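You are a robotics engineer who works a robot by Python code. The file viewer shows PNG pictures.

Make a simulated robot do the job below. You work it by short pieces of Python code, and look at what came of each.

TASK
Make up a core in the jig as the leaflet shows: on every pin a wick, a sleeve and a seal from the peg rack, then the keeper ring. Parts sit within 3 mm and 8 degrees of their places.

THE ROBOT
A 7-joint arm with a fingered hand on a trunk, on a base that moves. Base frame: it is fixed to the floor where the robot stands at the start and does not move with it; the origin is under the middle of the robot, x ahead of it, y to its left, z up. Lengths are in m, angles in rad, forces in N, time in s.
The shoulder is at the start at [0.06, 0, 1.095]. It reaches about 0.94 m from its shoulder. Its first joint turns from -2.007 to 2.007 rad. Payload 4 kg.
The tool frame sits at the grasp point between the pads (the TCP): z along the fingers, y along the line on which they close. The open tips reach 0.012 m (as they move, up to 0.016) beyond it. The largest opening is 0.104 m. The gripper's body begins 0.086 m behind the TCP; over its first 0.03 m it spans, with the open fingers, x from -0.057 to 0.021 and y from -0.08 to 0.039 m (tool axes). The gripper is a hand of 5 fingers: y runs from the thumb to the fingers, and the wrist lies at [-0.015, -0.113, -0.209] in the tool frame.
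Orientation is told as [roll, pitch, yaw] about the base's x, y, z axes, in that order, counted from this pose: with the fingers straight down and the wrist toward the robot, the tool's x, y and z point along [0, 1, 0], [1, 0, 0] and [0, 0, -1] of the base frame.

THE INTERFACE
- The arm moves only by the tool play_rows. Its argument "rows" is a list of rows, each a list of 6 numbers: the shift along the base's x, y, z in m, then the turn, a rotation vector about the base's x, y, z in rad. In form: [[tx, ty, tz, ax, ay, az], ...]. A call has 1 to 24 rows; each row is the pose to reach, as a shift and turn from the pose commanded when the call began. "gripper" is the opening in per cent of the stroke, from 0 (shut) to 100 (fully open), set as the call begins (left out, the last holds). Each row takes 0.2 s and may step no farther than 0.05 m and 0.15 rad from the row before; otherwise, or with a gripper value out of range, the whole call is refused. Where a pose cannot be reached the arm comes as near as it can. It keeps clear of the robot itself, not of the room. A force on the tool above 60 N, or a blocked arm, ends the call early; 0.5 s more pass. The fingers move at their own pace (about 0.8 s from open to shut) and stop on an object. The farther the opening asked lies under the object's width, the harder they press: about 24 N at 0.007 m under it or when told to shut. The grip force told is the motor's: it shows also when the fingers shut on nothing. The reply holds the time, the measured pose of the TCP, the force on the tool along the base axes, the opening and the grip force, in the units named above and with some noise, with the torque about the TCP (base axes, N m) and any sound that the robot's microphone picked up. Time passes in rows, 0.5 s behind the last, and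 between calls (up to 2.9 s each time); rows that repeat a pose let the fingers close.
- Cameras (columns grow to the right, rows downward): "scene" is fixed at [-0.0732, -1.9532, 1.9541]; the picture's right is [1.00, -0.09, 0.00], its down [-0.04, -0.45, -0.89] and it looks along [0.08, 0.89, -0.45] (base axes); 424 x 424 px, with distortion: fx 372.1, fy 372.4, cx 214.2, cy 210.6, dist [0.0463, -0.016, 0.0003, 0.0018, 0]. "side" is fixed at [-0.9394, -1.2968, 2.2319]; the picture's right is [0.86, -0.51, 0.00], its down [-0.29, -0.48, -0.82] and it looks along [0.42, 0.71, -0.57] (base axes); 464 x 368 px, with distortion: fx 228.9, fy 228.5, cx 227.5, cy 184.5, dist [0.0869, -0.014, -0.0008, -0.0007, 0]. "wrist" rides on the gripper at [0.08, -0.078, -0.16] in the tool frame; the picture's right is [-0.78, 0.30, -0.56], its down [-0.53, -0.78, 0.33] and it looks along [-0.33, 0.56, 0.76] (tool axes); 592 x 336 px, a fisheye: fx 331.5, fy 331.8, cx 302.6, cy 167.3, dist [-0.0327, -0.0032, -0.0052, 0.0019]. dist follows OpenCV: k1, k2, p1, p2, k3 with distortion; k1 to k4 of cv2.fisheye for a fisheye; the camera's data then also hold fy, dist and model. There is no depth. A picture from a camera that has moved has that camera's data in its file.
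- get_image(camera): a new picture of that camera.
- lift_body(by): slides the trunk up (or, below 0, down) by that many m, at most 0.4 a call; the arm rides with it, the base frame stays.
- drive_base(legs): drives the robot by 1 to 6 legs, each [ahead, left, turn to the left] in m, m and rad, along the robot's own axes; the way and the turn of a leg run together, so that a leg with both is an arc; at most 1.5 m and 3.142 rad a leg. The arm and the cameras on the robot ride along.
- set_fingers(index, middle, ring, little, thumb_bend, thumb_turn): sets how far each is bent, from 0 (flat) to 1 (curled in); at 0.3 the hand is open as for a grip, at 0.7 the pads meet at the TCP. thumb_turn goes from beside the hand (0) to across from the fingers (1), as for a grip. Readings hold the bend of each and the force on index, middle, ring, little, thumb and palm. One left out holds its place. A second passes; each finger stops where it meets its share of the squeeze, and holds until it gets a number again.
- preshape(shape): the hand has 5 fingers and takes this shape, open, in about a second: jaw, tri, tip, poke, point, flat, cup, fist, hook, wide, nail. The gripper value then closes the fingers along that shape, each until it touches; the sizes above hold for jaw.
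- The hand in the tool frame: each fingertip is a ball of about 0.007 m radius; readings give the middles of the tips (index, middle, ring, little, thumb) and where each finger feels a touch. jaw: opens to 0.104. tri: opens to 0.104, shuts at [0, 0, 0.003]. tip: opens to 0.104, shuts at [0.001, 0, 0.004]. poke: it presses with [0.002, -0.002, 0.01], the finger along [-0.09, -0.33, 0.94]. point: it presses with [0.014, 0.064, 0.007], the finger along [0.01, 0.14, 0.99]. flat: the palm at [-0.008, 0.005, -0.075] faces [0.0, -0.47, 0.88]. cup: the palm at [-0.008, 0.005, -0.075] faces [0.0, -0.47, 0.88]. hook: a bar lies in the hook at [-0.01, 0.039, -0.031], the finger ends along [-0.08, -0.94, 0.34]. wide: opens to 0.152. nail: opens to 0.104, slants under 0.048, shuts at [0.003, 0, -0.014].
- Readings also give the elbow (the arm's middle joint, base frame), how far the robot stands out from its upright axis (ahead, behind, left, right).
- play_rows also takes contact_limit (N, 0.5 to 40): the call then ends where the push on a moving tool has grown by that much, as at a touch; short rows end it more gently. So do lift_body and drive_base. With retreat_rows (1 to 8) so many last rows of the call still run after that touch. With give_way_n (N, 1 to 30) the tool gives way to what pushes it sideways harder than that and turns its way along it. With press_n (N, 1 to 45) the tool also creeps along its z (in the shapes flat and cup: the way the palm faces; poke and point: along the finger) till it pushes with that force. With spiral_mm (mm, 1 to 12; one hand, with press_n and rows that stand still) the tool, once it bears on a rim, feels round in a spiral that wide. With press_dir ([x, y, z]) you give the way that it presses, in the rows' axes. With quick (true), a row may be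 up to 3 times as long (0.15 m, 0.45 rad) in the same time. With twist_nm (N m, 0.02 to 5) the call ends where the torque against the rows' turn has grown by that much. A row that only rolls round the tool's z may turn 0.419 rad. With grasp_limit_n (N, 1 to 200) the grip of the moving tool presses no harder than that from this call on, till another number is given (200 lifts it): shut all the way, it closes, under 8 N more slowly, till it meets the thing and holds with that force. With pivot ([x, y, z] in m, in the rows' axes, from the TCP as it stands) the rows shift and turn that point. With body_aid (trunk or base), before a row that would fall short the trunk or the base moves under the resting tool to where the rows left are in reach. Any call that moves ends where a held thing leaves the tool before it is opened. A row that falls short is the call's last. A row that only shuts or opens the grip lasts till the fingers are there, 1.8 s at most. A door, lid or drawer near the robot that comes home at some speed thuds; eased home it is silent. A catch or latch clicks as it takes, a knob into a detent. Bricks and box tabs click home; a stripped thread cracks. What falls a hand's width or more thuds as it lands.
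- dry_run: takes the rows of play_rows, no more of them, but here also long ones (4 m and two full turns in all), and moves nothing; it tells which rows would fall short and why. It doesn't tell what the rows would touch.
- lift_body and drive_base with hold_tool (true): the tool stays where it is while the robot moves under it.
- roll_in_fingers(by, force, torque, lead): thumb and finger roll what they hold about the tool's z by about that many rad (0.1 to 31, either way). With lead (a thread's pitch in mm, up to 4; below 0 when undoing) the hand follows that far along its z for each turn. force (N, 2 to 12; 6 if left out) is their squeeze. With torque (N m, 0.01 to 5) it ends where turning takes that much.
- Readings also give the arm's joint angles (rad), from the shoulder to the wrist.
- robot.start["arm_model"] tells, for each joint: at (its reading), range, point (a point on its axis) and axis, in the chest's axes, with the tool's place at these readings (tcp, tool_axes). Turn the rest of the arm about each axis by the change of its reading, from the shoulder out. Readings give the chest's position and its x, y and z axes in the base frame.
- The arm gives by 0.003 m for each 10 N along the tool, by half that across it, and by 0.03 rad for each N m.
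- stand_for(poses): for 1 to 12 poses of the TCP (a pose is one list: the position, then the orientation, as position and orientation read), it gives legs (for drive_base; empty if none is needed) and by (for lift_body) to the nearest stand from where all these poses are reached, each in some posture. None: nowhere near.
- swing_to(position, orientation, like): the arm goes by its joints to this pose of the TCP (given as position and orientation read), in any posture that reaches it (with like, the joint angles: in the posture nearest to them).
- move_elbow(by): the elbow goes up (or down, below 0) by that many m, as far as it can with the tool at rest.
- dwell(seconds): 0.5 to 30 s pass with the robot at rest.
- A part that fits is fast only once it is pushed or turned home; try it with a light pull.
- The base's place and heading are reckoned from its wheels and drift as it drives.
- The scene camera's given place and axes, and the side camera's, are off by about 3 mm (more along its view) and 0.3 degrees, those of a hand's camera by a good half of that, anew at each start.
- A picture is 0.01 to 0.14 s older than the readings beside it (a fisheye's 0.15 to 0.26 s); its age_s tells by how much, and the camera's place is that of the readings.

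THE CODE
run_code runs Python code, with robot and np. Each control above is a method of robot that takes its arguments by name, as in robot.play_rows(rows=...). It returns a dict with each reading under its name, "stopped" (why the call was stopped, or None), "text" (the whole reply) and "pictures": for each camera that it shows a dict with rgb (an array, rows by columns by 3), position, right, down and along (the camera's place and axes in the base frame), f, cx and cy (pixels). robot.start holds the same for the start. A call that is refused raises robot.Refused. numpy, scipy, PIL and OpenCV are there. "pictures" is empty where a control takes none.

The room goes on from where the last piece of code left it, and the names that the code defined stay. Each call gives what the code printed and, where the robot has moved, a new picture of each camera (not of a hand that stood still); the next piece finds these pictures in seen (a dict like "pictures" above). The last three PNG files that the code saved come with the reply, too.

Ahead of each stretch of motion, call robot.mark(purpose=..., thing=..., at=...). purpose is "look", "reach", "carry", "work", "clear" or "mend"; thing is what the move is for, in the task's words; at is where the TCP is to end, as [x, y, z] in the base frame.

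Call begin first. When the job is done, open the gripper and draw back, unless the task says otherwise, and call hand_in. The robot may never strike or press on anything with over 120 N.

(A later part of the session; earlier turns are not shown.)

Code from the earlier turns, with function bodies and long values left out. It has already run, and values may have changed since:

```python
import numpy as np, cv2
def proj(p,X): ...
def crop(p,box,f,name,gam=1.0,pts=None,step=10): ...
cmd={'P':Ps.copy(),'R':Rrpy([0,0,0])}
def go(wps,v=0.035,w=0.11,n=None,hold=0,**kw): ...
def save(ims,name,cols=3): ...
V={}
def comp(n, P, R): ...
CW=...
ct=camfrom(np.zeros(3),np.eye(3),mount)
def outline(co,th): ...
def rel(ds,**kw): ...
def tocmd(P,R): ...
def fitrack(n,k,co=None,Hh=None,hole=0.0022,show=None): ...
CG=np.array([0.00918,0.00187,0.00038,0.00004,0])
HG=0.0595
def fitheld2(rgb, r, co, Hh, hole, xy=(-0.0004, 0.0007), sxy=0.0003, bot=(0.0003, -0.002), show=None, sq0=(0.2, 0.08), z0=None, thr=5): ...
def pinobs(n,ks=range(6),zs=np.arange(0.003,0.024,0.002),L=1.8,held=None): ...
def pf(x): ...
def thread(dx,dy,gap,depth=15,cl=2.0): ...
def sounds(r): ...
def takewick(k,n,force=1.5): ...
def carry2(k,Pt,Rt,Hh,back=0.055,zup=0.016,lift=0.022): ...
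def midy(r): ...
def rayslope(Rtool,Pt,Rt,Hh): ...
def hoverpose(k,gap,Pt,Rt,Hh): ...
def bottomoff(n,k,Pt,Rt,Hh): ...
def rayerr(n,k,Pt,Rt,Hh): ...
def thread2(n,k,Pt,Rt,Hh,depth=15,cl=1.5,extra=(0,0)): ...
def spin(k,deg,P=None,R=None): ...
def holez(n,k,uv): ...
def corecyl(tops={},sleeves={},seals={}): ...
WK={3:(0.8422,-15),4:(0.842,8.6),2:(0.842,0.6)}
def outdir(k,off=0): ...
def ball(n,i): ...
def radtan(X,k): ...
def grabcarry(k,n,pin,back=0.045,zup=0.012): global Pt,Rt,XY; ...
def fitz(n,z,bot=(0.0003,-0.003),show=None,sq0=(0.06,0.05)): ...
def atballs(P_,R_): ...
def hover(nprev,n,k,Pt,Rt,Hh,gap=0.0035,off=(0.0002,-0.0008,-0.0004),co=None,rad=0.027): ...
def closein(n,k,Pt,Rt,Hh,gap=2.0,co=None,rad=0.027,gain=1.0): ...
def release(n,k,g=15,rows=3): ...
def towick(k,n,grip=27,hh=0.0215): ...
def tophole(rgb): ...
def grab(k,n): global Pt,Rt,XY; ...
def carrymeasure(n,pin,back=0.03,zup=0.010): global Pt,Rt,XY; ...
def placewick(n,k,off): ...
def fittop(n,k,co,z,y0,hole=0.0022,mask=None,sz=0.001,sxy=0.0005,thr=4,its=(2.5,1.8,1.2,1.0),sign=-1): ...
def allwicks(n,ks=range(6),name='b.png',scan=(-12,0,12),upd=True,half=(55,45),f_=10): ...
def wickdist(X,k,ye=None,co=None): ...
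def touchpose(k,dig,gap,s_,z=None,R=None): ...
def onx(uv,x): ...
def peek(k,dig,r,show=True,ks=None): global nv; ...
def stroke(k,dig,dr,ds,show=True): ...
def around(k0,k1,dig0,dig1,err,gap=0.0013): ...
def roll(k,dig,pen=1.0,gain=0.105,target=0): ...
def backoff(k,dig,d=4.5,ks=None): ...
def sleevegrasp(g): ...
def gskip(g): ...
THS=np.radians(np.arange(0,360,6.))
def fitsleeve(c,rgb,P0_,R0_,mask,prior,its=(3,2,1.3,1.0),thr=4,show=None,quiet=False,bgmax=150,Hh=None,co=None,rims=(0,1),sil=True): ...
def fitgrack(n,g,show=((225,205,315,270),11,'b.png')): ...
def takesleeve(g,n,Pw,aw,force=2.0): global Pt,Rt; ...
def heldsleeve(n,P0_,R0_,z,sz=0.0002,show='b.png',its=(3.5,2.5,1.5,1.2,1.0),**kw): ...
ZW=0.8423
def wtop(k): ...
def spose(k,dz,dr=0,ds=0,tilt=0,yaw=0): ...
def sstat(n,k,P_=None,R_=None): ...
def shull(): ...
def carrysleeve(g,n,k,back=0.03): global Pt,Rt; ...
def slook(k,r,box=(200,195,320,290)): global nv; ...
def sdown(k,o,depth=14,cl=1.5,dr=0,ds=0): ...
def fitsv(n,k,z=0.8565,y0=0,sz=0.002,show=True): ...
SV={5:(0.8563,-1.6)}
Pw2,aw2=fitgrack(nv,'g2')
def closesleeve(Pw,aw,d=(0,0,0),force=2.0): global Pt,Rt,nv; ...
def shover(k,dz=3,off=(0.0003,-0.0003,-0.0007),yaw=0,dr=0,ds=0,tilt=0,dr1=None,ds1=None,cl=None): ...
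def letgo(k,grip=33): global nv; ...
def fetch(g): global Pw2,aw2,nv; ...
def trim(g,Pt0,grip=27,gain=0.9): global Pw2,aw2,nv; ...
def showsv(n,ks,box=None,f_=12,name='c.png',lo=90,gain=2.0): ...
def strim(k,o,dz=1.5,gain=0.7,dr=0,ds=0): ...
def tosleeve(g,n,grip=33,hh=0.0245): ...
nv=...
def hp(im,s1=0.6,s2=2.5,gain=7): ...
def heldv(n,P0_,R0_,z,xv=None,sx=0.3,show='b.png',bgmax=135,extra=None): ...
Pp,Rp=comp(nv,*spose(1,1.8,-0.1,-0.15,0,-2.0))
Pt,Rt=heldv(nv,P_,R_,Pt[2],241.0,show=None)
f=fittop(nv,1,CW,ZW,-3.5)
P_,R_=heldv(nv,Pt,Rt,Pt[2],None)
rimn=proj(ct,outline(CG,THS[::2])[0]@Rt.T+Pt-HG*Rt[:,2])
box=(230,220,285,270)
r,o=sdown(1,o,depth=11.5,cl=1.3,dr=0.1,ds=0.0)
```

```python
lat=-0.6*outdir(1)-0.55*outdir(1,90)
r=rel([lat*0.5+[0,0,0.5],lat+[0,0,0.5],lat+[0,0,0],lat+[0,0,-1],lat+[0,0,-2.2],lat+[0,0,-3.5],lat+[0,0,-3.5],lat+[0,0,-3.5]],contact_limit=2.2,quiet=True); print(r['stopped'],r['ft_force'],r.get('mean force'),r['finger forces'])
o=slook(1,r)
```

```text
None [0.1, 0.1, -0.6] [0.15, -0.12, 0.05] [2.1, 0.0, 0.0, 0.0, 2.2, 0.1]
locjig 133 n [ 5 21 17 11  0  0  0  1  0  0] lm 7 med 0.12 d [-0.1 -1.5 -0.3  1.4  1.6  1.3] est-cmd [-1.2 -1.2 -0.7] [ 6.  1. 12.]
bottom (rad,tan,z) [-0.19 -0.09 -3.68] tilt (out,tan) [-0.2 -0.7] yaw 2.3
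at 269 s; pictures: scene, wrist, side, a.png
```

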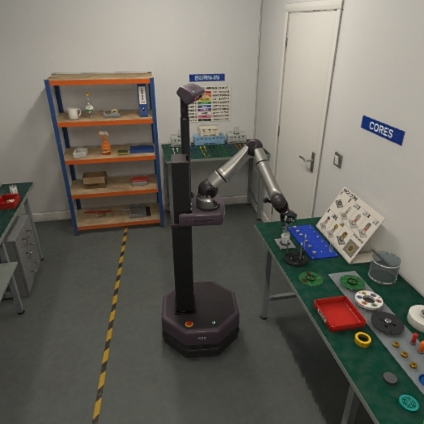

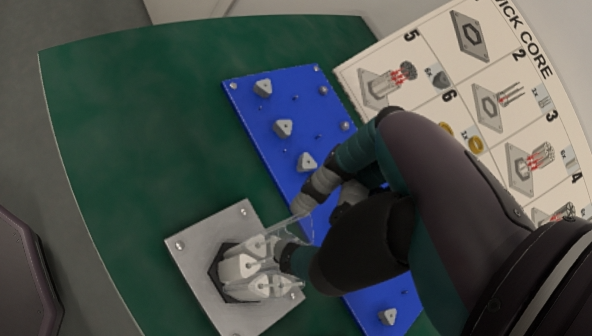

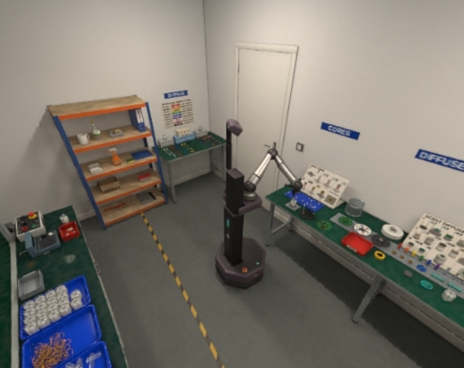

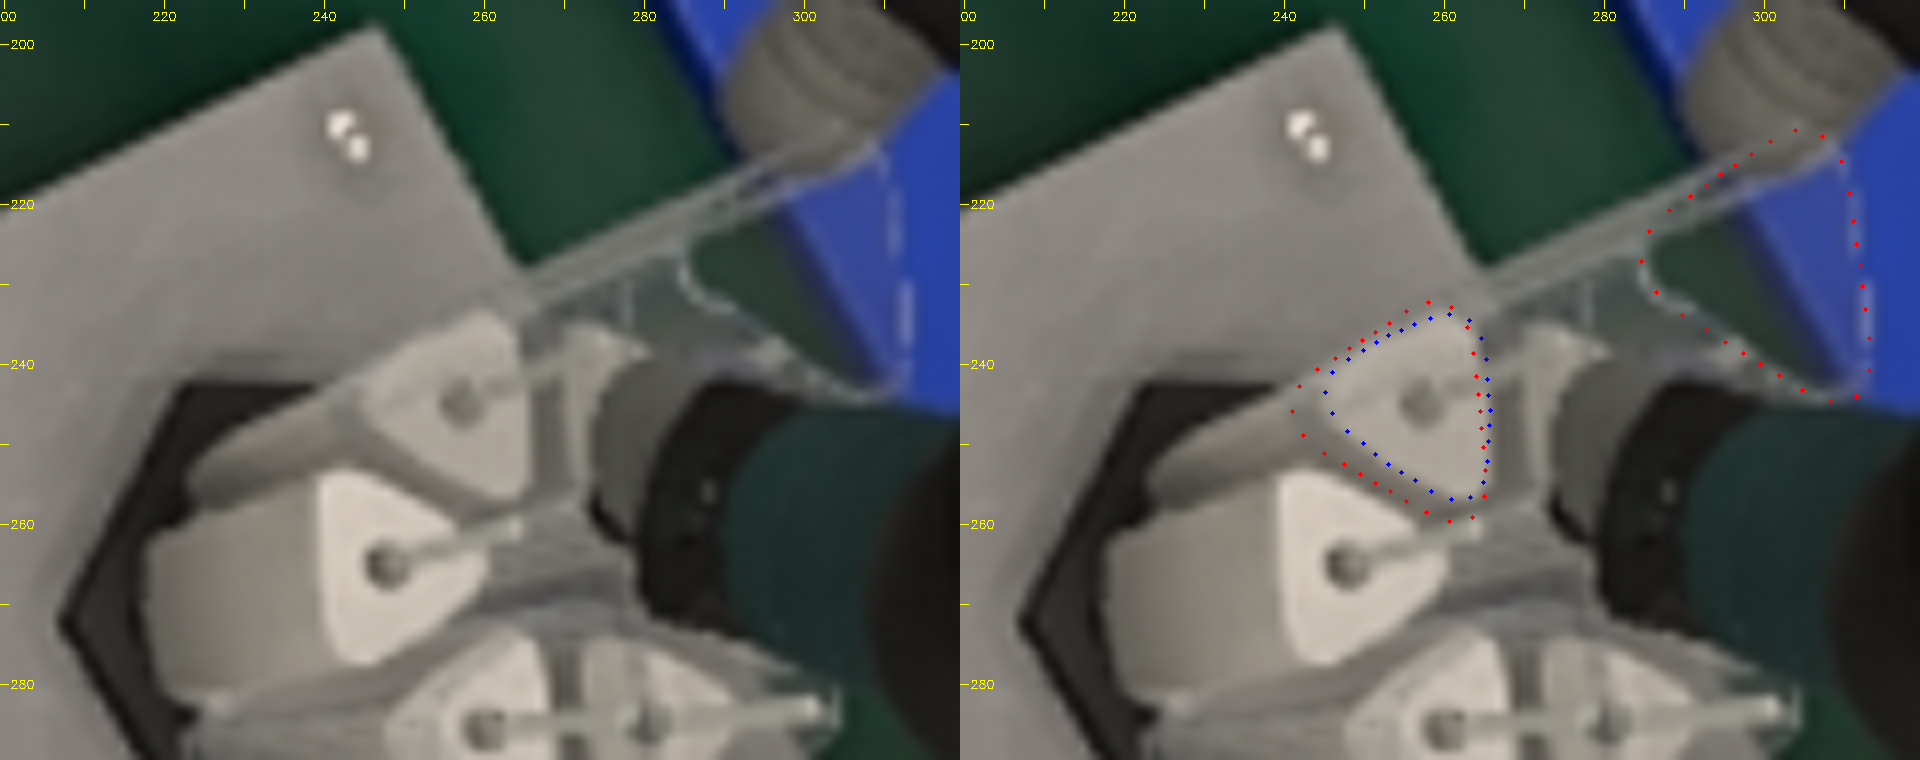

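```python
r=rel([(0,0,-3),(0,0,-6),(0,0,-8.5),(0,0,-8.5)],contact_limit=2.5,quiet=True); print(r['stopped'],r['ft_force'],r['finger forces'])
o=slook(1,r)
if not r['stopped']:
    r=letgo(1); allwicks(nv); showsv(nv,[1,0],f_=12,lo=60,gain=1.8)
```

```text
None [0.4, -0.3, 0.2] [2.1, 0.0, 0.0, 0.0, 2.2, 0.0]
locjig 134 n [ 5 21 17 11  0  0  0  1  0  0] lm 7 med 0.09 d [ 0.1 -1.  -0.1  1.8  1.6  1.1] est-cmd [-0.4 -2.2  0.3] [ 6.  1. 12.]
bottom (rad,tan,z) [ -1.28  -0.77 -11.15] tilt (out,tan) [-0.2 -0.8] yaw 2.3
None 0.0315 [0.1, 0.0, 0.0, 0.0, 0.0, 0.0] []
locjig 135 n [ 5 21 17 11  0  0  1  0  0  0] lm 7 med 0.09 d [-0.4 -1.1 -0.3  1.2  0.9  1.2] est-cmd [-0.9 -1.9 -0.6] [ 5.  0. 12.]
wick 0 yaw -1.0 +- 1.5 d [-0.1 -0.3 -0.4] n 29 med 0.09
wick 1 yaw 0.5 +- 0.8 d [-0.1 -0.2 -0.2] n 57 med 0.13
wick 2 yaw 2.2 +- 0.6 d [-0.  -0.3  0.2] n 62 med 0.12
wick 3 yaw 1.7 +- 0.8 d [-0.1 -0.2  0. ] n 53 med 0.08
4 hidden
5 hidden
at 272 s; pictures: scene, wrist, side, a.png, b.png, c.png
```

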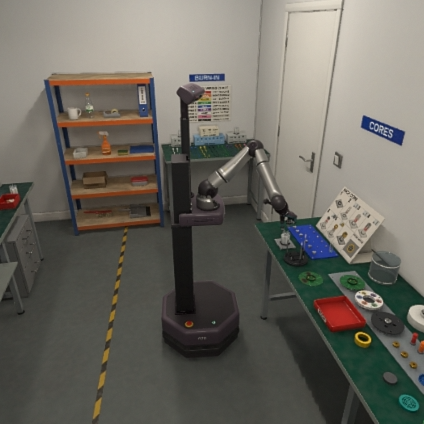

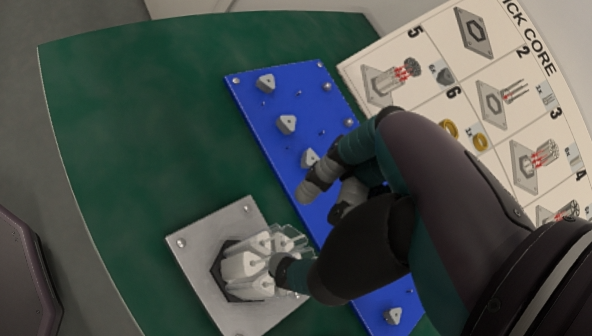

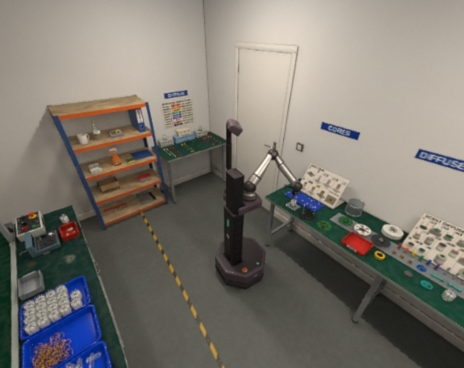

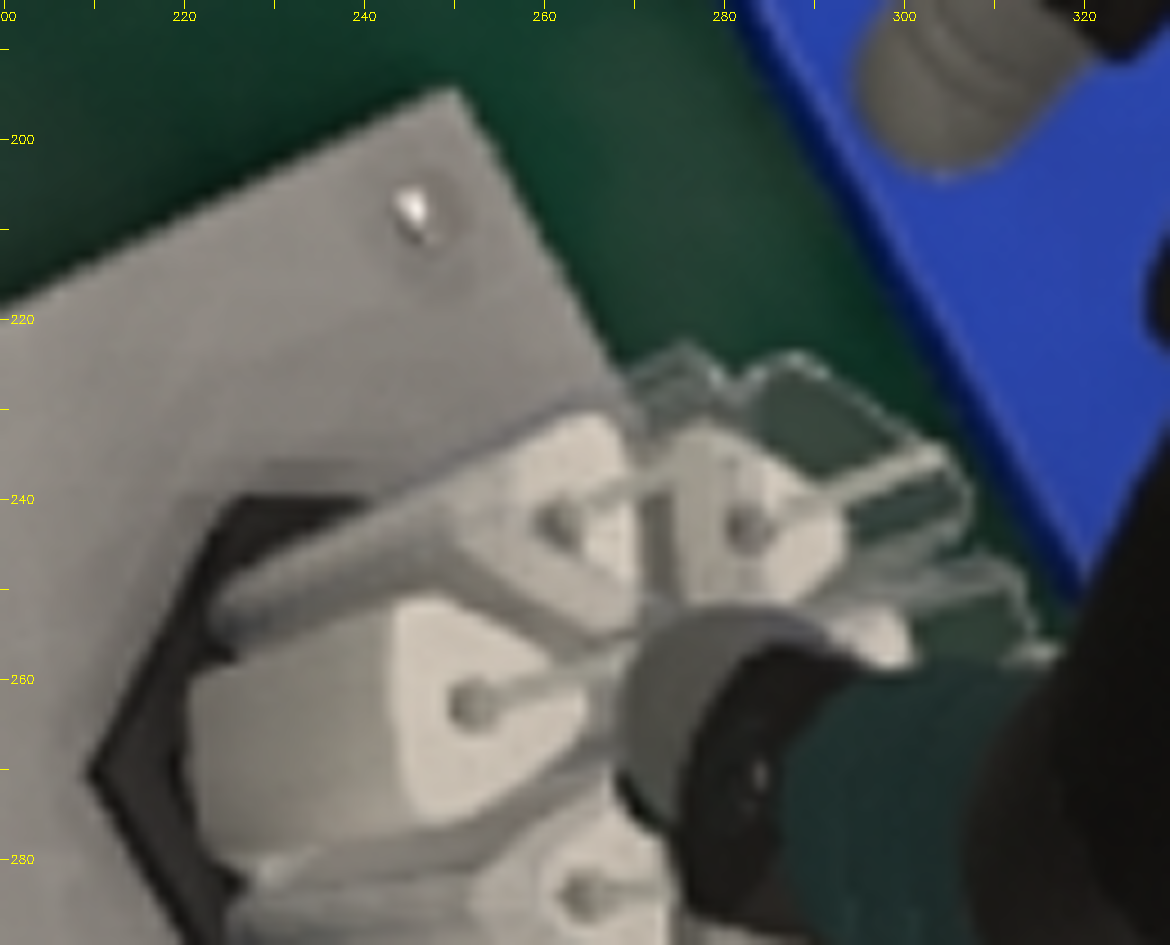

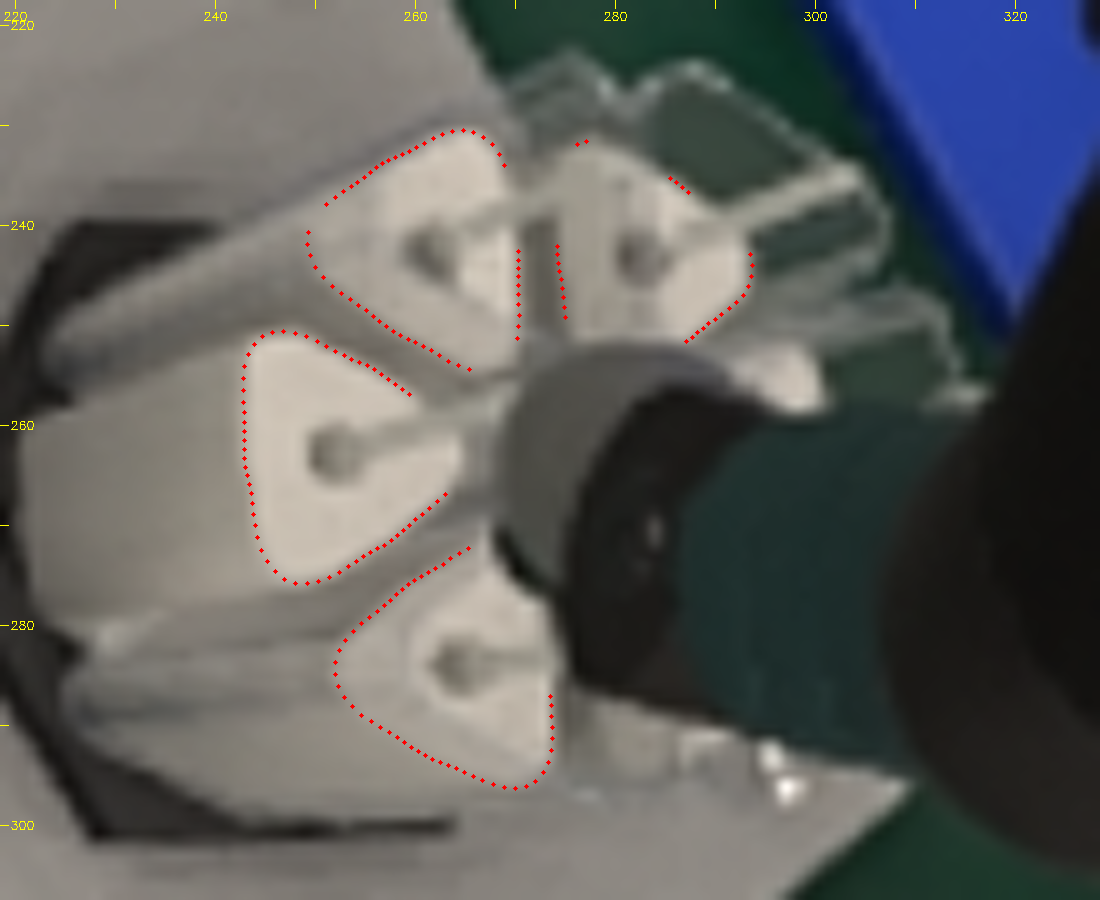

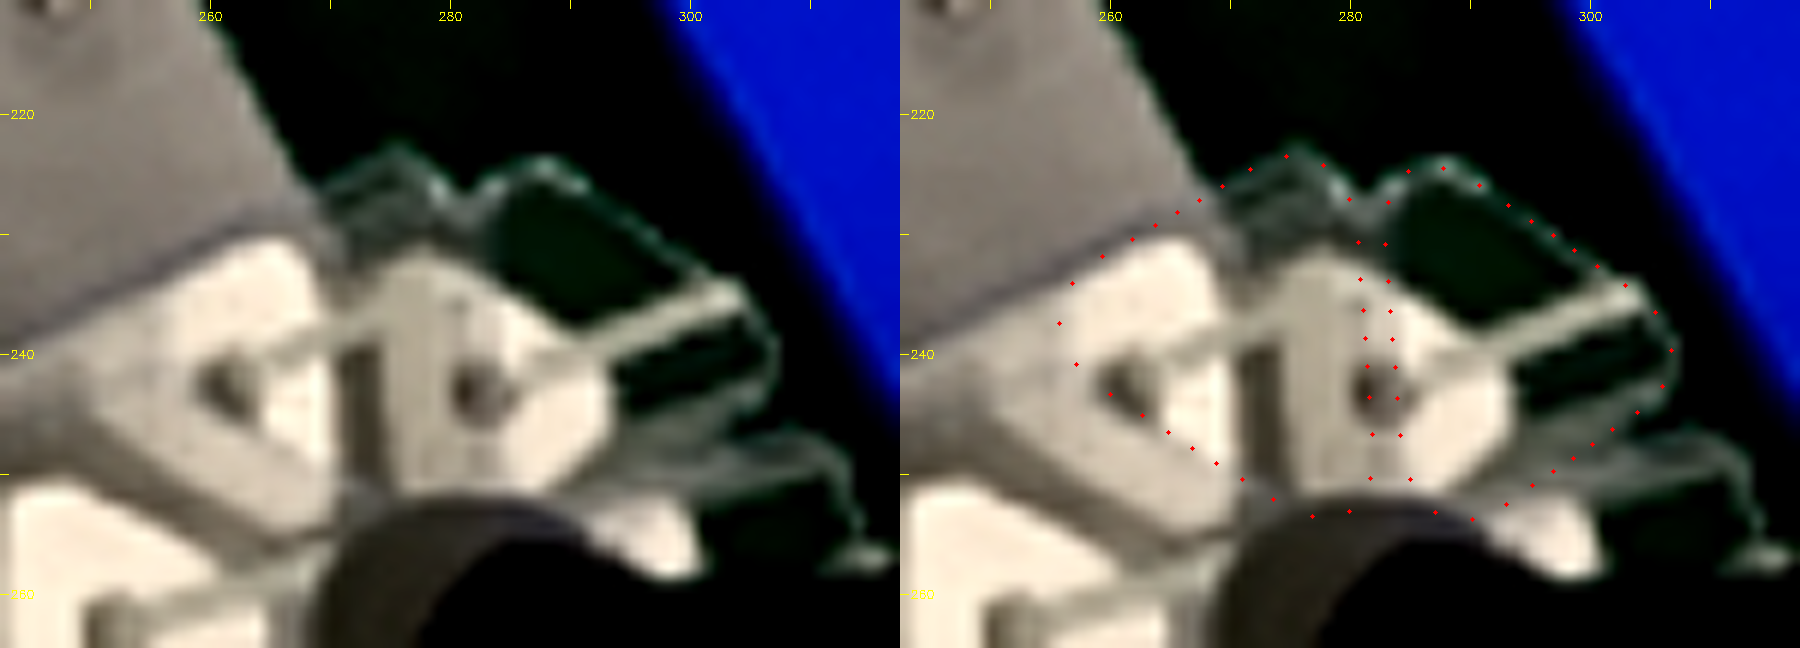

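```python
SV[1]=(0.8563,0.0); WK[1]=(0.8423,0.5); WK[2]=(0.8423,2.2); corecyl(WK,SV); cmd['P']=cmd['P']+np.array([-0.0003,-0.0017,0])
Pt0=fetch('g5')
```

```text
(8.3, 'pin2', 't1', 0, 51) (19.7, 'G3', 't1', 0, 51)
every row is in reach
None tip 0.0313 []
loc 136 [-0.  -0.1 -2.2 -2.4 -0.3  4.3] {'g2': [0.1, -0.0], 'g3': [0.1, 0.4], 'g4': [-0.3, -0.1], 'g5': [0.1, -0.2]} sd [0.27 0.25 0.41 2.93 2.95 1.67]
bad ['rBR'] est-cmd [ 0.5  0.6 -1.7] [ 7. -2. 18.]
sleeve n [45 34 22] med 0.11 bias -0.46 sd [0.07 0.08 0.1  1.91 1.34 7.95]
g5 d [ 0.61 -0.16] ang -6.4 was -6.9
None [0.0, 0.1, 0.1, 0.0, 0.0, 0.0]
loc 137 [ 0.7  0.4 -0.8 -1.9 -0.6  3.4] {'g2': [0.1, -0.2], 'g3': [-0.0, 0.4], 'g4': [-0.4, 0.3], 'g5': [0.2, -0.9]} sd [0.3  0.21 0.39 2.81 2.99 2.01]
bad ['rBR'] est-cmd [ 1.1  0.3 -0.7] [-1. -3. 19.]
sleeve n [42 35 23] med 0.14 bias -0.42 sd [0.07 0.08 0.11 2.06 1.32 7.1 ]
g5 d [0.1  0.02] ang -6.5 was -6.372933671707844
in tool [ 0.34 -3.11 -1.18] -0.2 [0.0004, 0.0246, 0.005] [0.0002, -0.0253, 0.003]
at 276 s; pictures: scene, wrist, side, a.png, b.png
```

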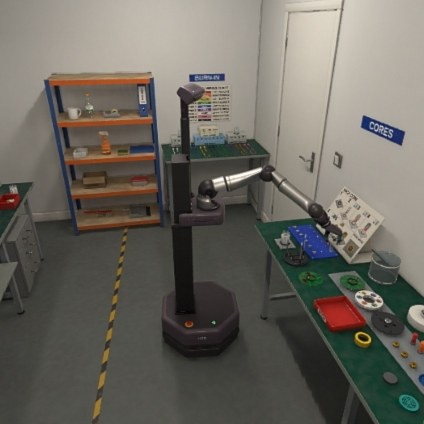

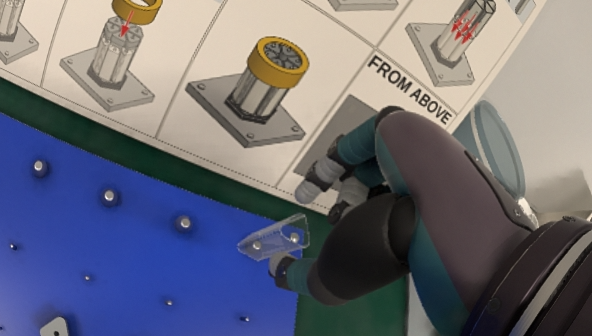

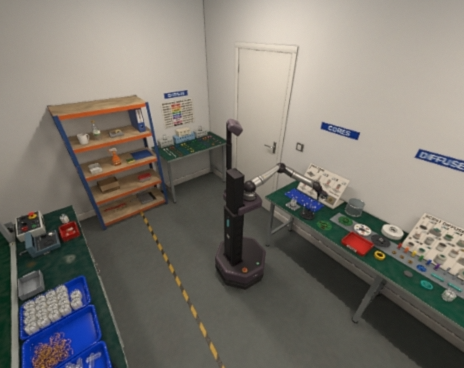

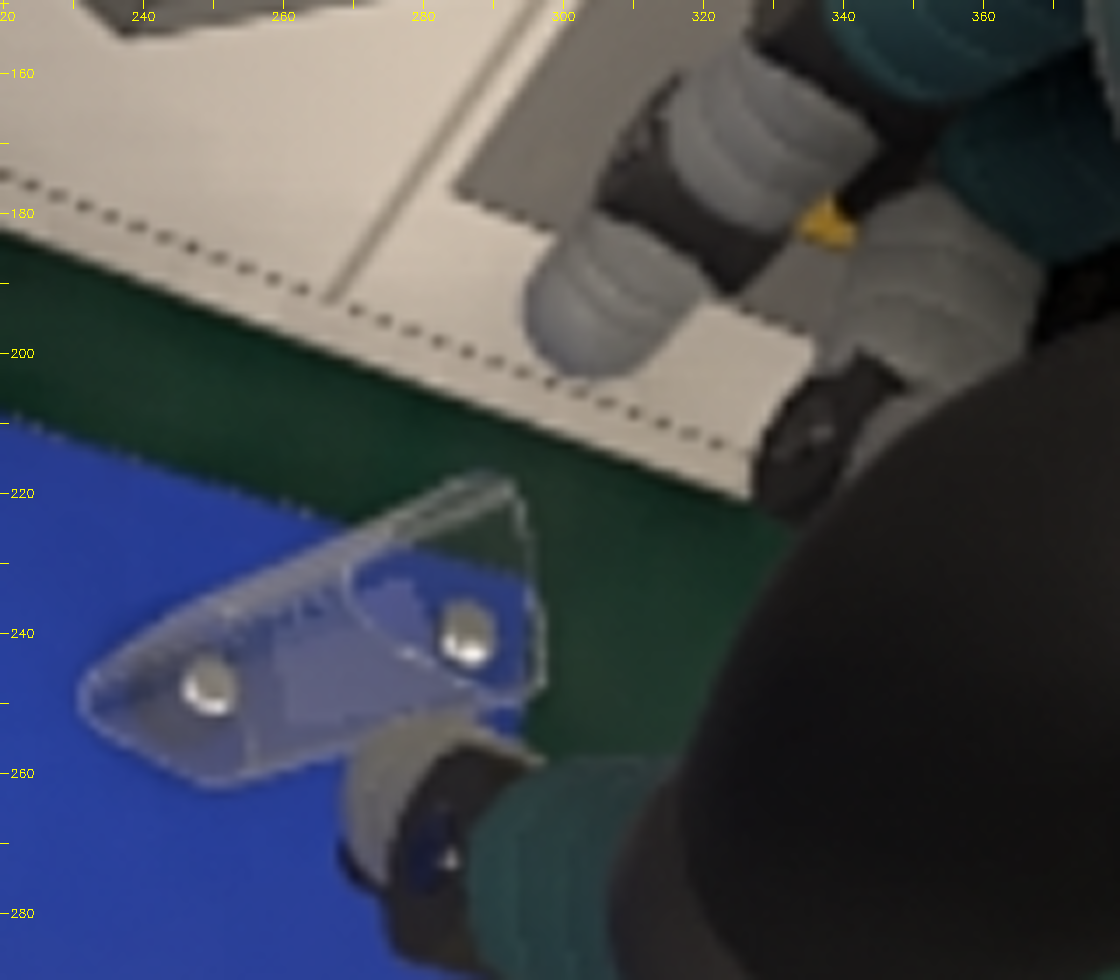

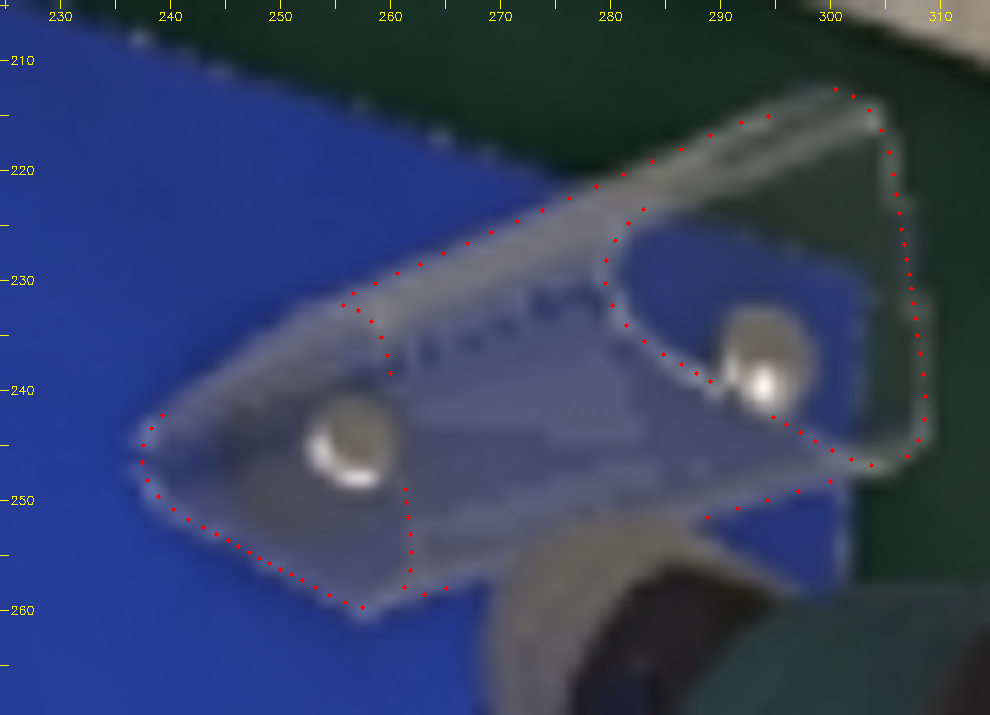

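```python
r=closesleeve(Pw2,aw2,d=V[nv]['R']@[0,-0.6,0.6],force=1.7)
if min(r['finger forces'][0],r['finger forces'][4])>0.8 and Rt[2,2]<-0.996 and abs(Pt[0])<0.002:
    r=carrysleeve('g5',nv,2); nv+=1
```

```text
None 0.0144 [2.3, 0.0, 0.1, 0.1, 2.3, 0.1] [0.0009, 0.0132, 0.0036] [-0.0001, -0.0182, 0.0032] []
loc 138 [ 0.7  0.6 -2.3 -2.1 -0.6  3. ] {'g2': [0.2, -0.2], 'g3': [-0.0, 0.5], 'g4': [-0.4, 0.3], 'g5': [0.1, -1.1]} sd [0.3  0.21 0.39 2.85 2.99 2.05]
bad [] est-cmd [ 2.   0.7 -3. ] [-1. -3. 20.]
before [-0.2  -3.24 -4.06]
sleeve n [38 44 16] med 0.11 bias -0.48 sd [0.11 0.12 0.19 1.73 1.65 8.35]
held top [-0.44 -3.88 -4.04] bottom [-0.77 -4.06 55.46] yaw 0.3 at balls [-0.48 -3.9 ]
(47.5, 'leaflet', 'f2', 0, 48)
sleeve clearance (9.7, 'pin5', 'sl')
every row is in reach
None 0.0141 [2.0, 0.0, 0.0, 0.0, 2.2, 0.0] [] [0.0009, 0.0132, 0.0036] [-0.0001, -0.0182, 0.0032]
locjig 139 n [17 21 21  3  0  0  0  0  0  0] lm 14 med 0.15 d [-0.4 -0.3  0.3 -0.4  0.3  1.9] est-cmd [ 1.2  1.2 -0.7] [-1. -1. 20.]
sleeve n [42 22 16] med 0.13 bias -0.47 sd [ 0.12  0.11  0.21  2.24  1.82 10.17]
held top [-0.84 -3.59 -4.1 ] bottom [-0.41 -3.8  55.39] yaw -0.6 at balls [-0.78 -3.62]
bottom (rad,tan,z) [-31.77  -1.22  37.34] tilt (out,tan) [0.3 0.5] yaw -0.6
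at 281 s; pictures: scene, wrist, side, a.png, b.png
```

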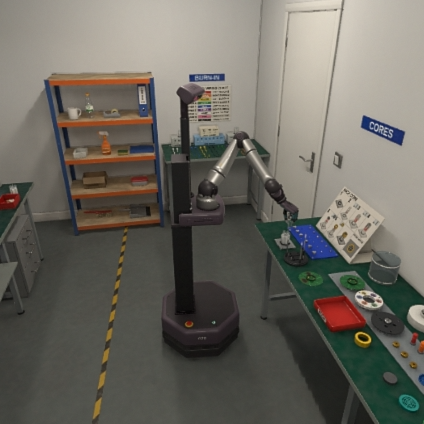

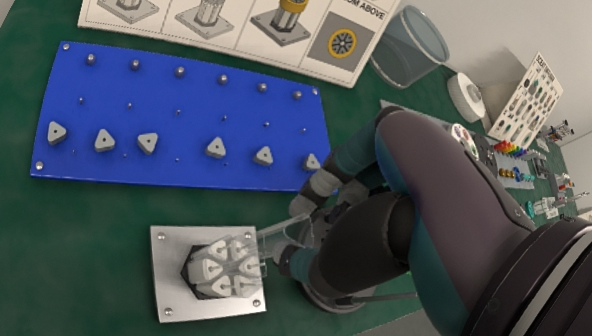

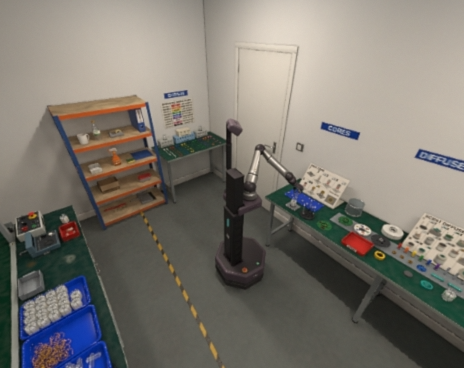

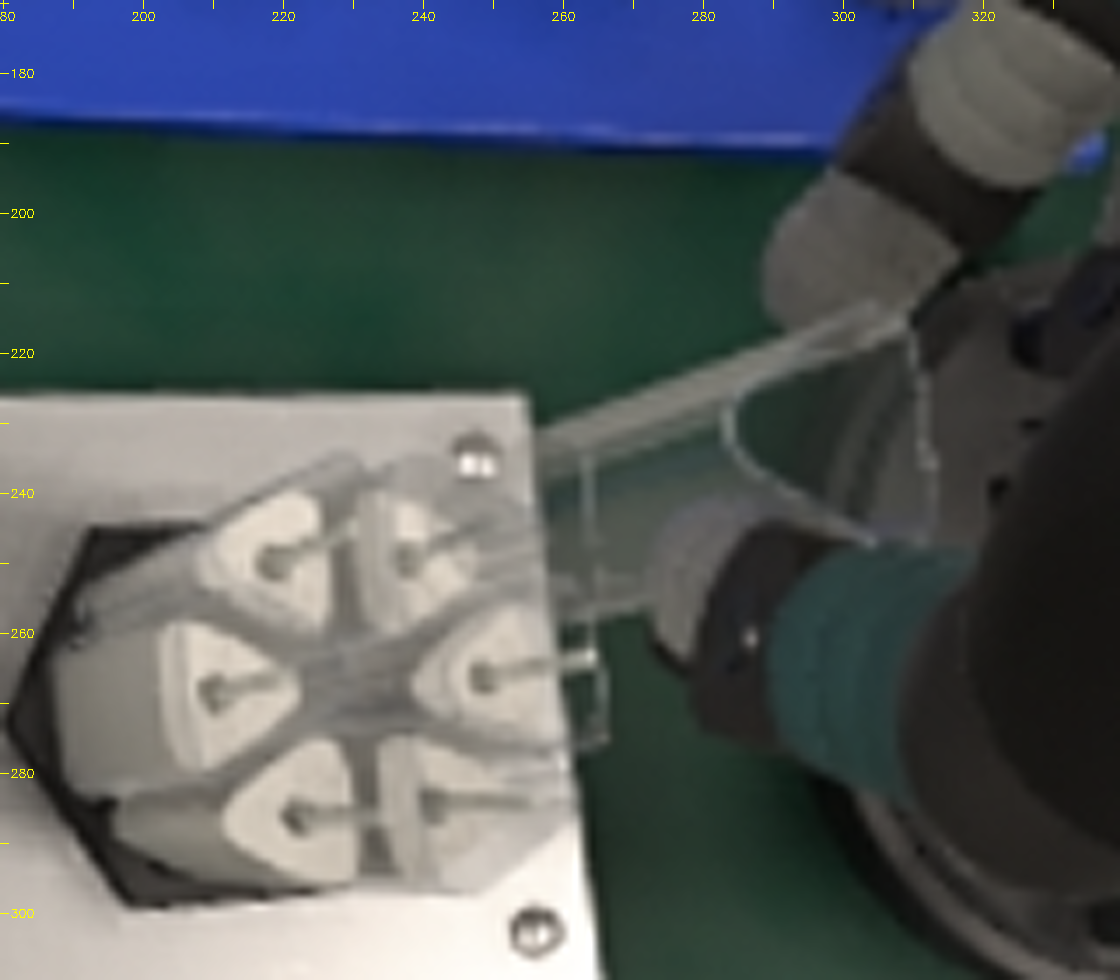

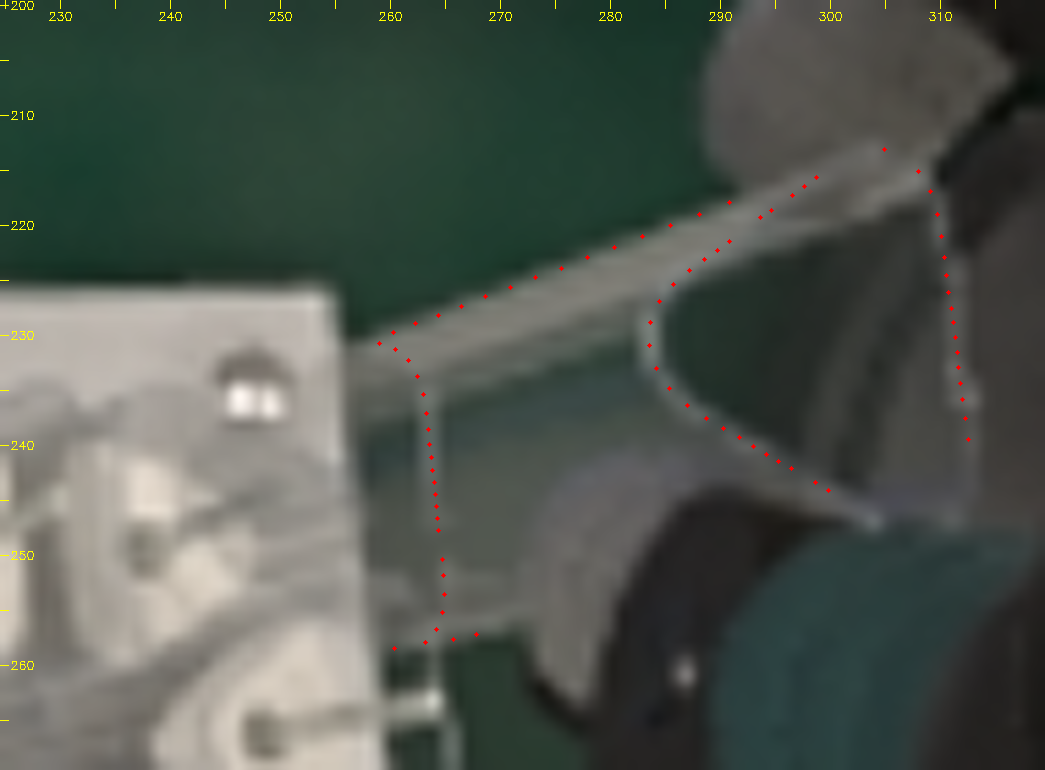

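```python
r,o=shover(2,dz=3.2,off=(0.0007,-0.0005,0.0001),yaw=0.5,dr=0.3,ds=0.0,dr1=4.0,ds1=0.0)
P_,R_=heldv(nv,Pt,Rt,Pt[2],None); sstat(nv,2,P_,R_)
f=fittop(nv,2,CW,ZW,2.2); print(f['yaw'],f['d'],f['d']@outdir(2),f['d']@outdir(2,90))
```

```text
None [0.1, -0.1, 0.7] [2.1, 0.0, 0.0, 0.1, 2.2, 0.1] []
locjig 140 n [13 21 17  0  0  0  0  0  0  0] lm 15 med 0.18 d [-1.1 -0.2 -0.1  0.5  2.7  1.7] est-cmd [-0.4  1.3 -0.2] [ 3.  1. 17.]
bottom (rad,tan,z) [ 0.54 -1.1   3.06] tilt (out,tan) [-0.2  0.2] yaw 0.3
sleeve n [28  0  3] med 0.2 bias 0.0 sd [ 0.21  0.17  0.31 19.83 25.84 17.58]
held top [-0.35 -4.24 -4.16] bottom [-7.    0.75 54.75] yaw 0.7
bottom (rad,tan,z) [-4.12  5.42  3.73] tilt (out,tan) [ 4.9 -6.5] yaw 1.7
2.0567024681500197 [ 0.0901 -0.138   0.1958] -0.13750040252127135 0.09077873149259559
at 283 s; pictures: scene, wrist, side, a.png, b.png
```

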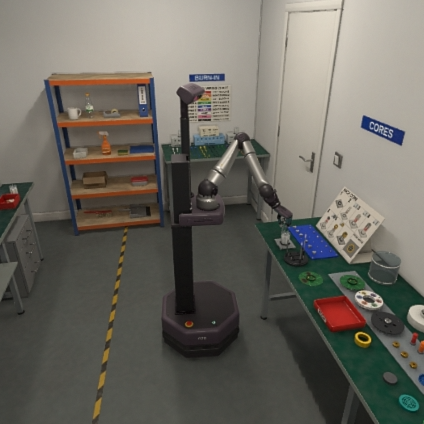

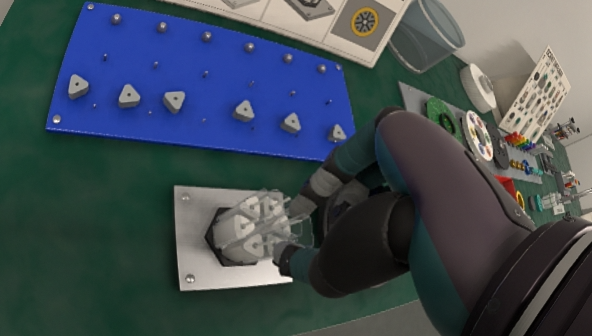

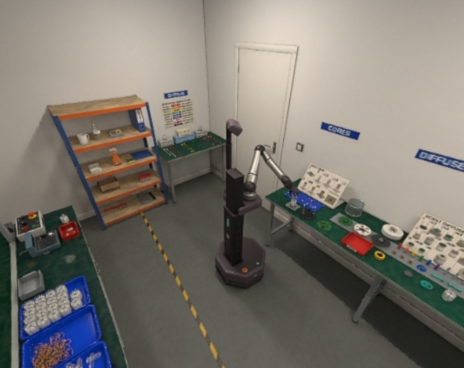

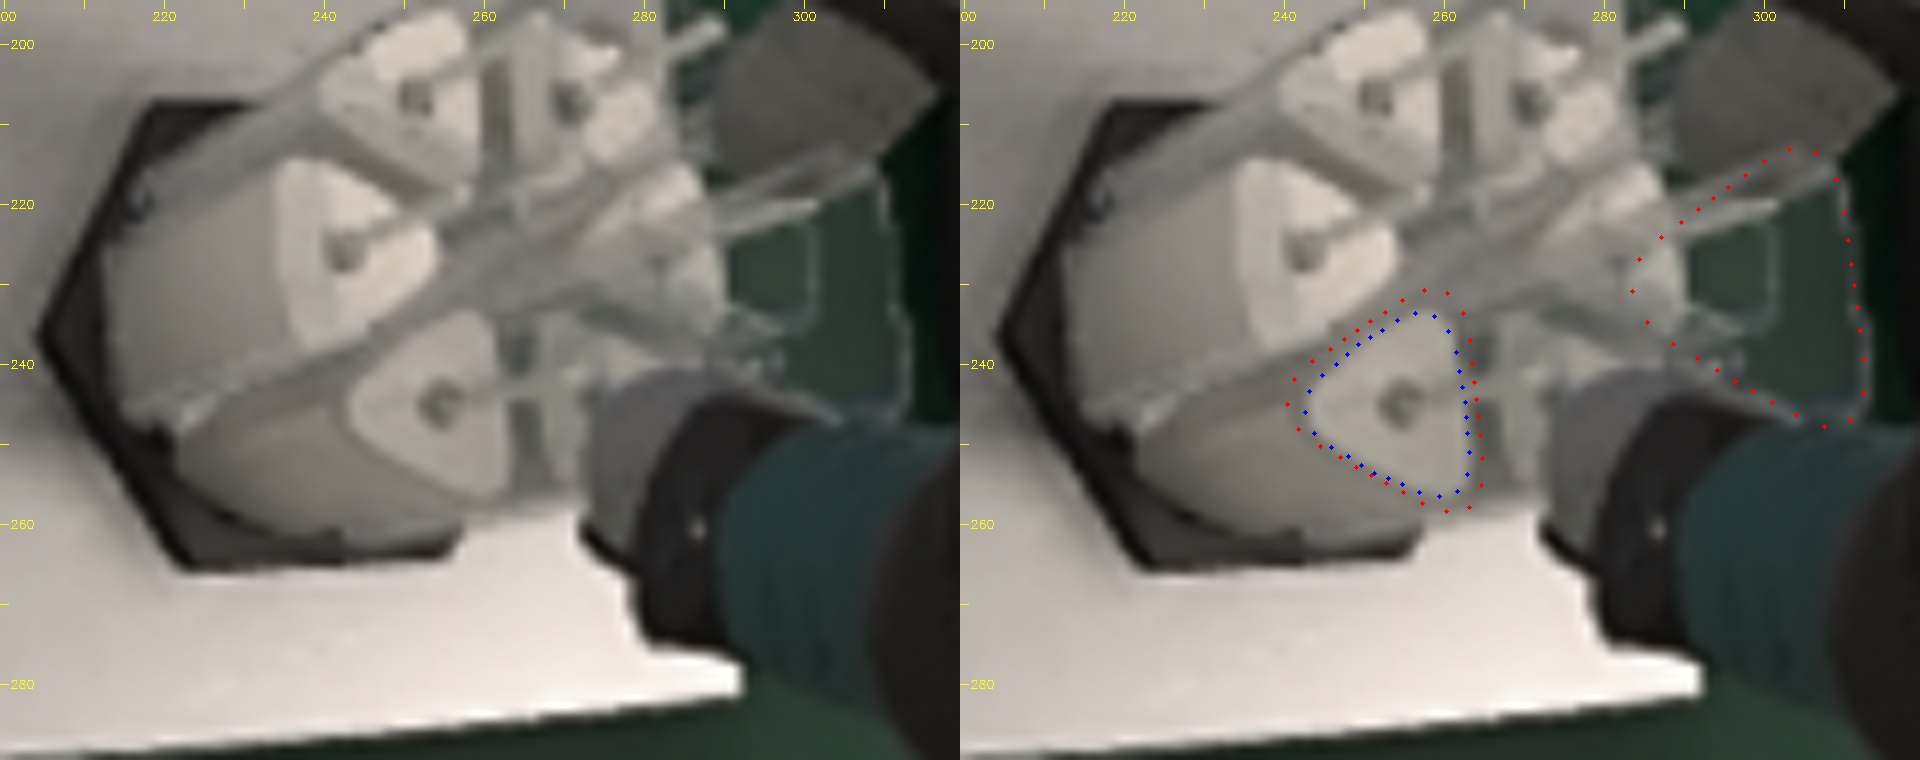

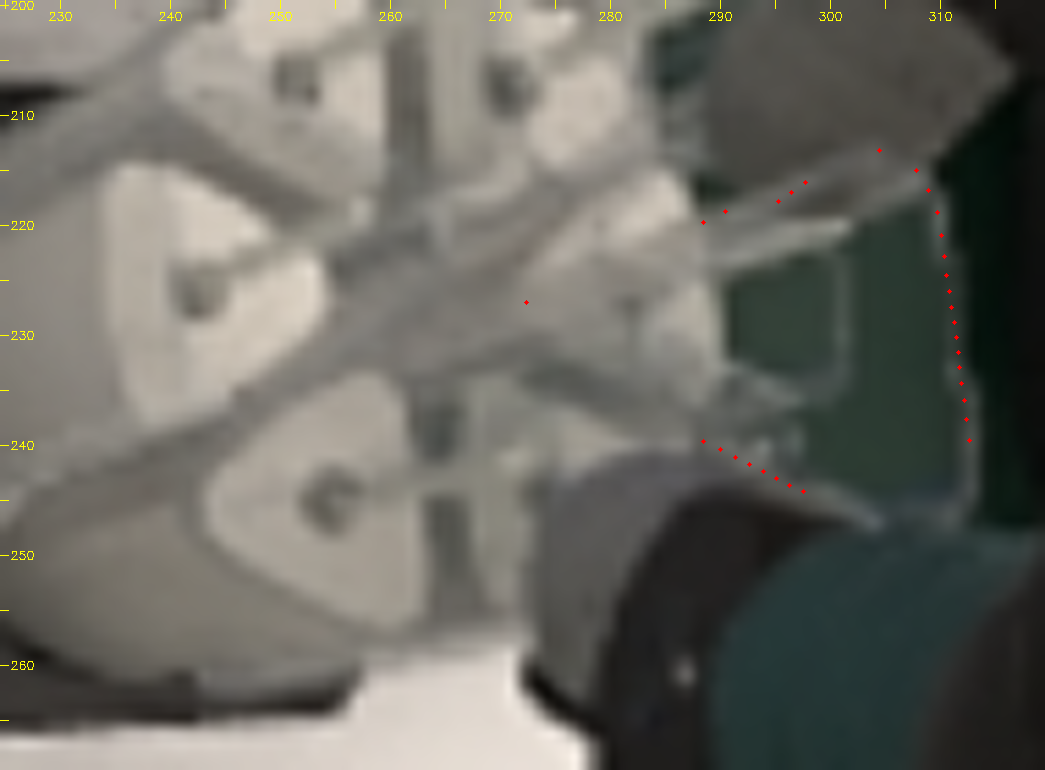

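```python
r,o=strim(2,o,dz=1.4,gain=0.8,dr=-0.1,ds=0.1)
if np.hypot(o[0]+0.1,o[1]-0.1)<0.4: r,o=sdown(2,o,depth=14,cl=2.0,dr=-0.1+0.4*(o[0]+0.1),ds=0.1+0.4*(o[1]-0.1))
```

```text
locjig 141 n [13 21 17  0  0  0  1  0  0  0] lm 15 med 0.14 d [-1.3  0.3  0.2  1.3  0.9  1.7] est-cmd [ 0.4  1.4 -0.3] [ 4. -1. 17.]
bottom (rad,tan,z) [-0.77 -0.59  1.37] tilt (out,tan) [-0.1  0.3] yaw 0.3
at 284 s; pictures: scene, wrist, side, a.png
```

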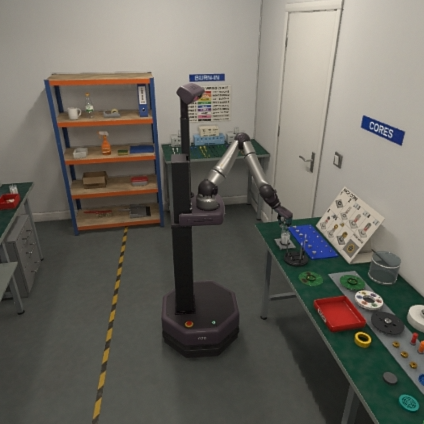

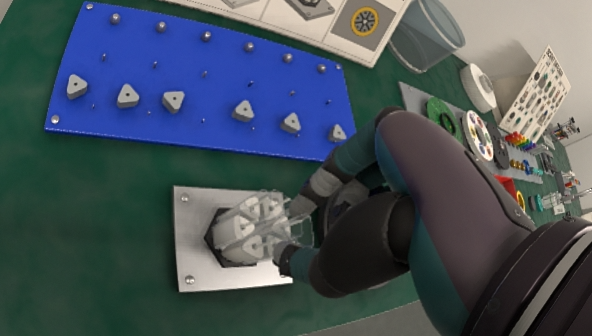

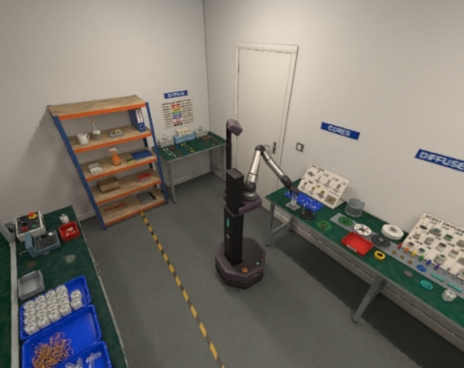

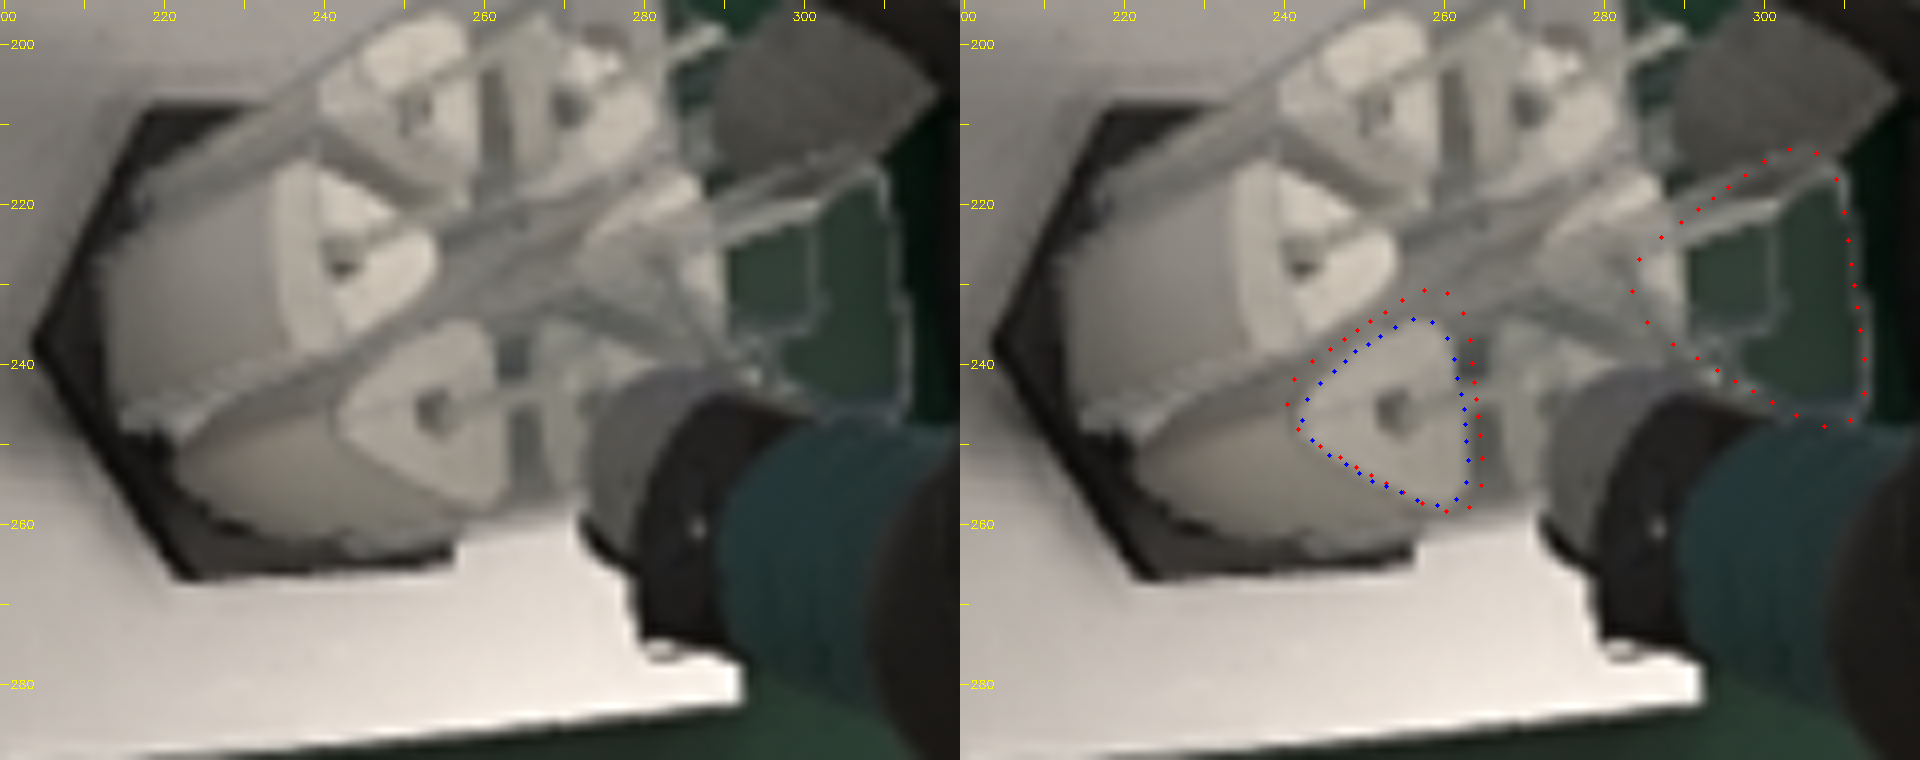

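```python
def senter(k,o,dr=0,ds=0,gain=0.85,depth=3.5,cl=2.2):
    lat=gain*((dr-o[0])*outdir(k)+(ds-o[1])*outdir(k,90)); z=-o[2]
    r=rel([lat+[0,0,z*0.3],lat+[0,0,z*0.6],lat+[0,0,z],lat+[0,0,z-1],lat+[0,0,z-2.2]]+[lat+[0,0,z-depth]]*3,contact_limit=cl,quiet=True); print(r['stopped'],r['ft_force'],r.get('mean force'),r['finger forces'])
    return r,slook(k,r)
r,o=senter(2,o,dr=-0.1,ds=0.1)
```

```text
None [-0.2, -1.1, 0.0] [0.49, -0.32, -0.15] [2.1, 0.0, 0.0, 0.0, 2.4, 0.0]
locjig 142 n [13 21 17  0  0  0  0  0  0  0] lm 14 med 0.16 d [-1.   0.2 -0.2  0.6  1.8  1.2] est-cmd [-0.3  1.4  0.2] [ 3. -0. 17.]
bottom (rad,tan,z) [ 0.49  0.42 -3.01] tilt (out,tan) [-0.1  0.2] yaw 0.3
at 286 s; pictures: scene, wrist, side, a.png
```

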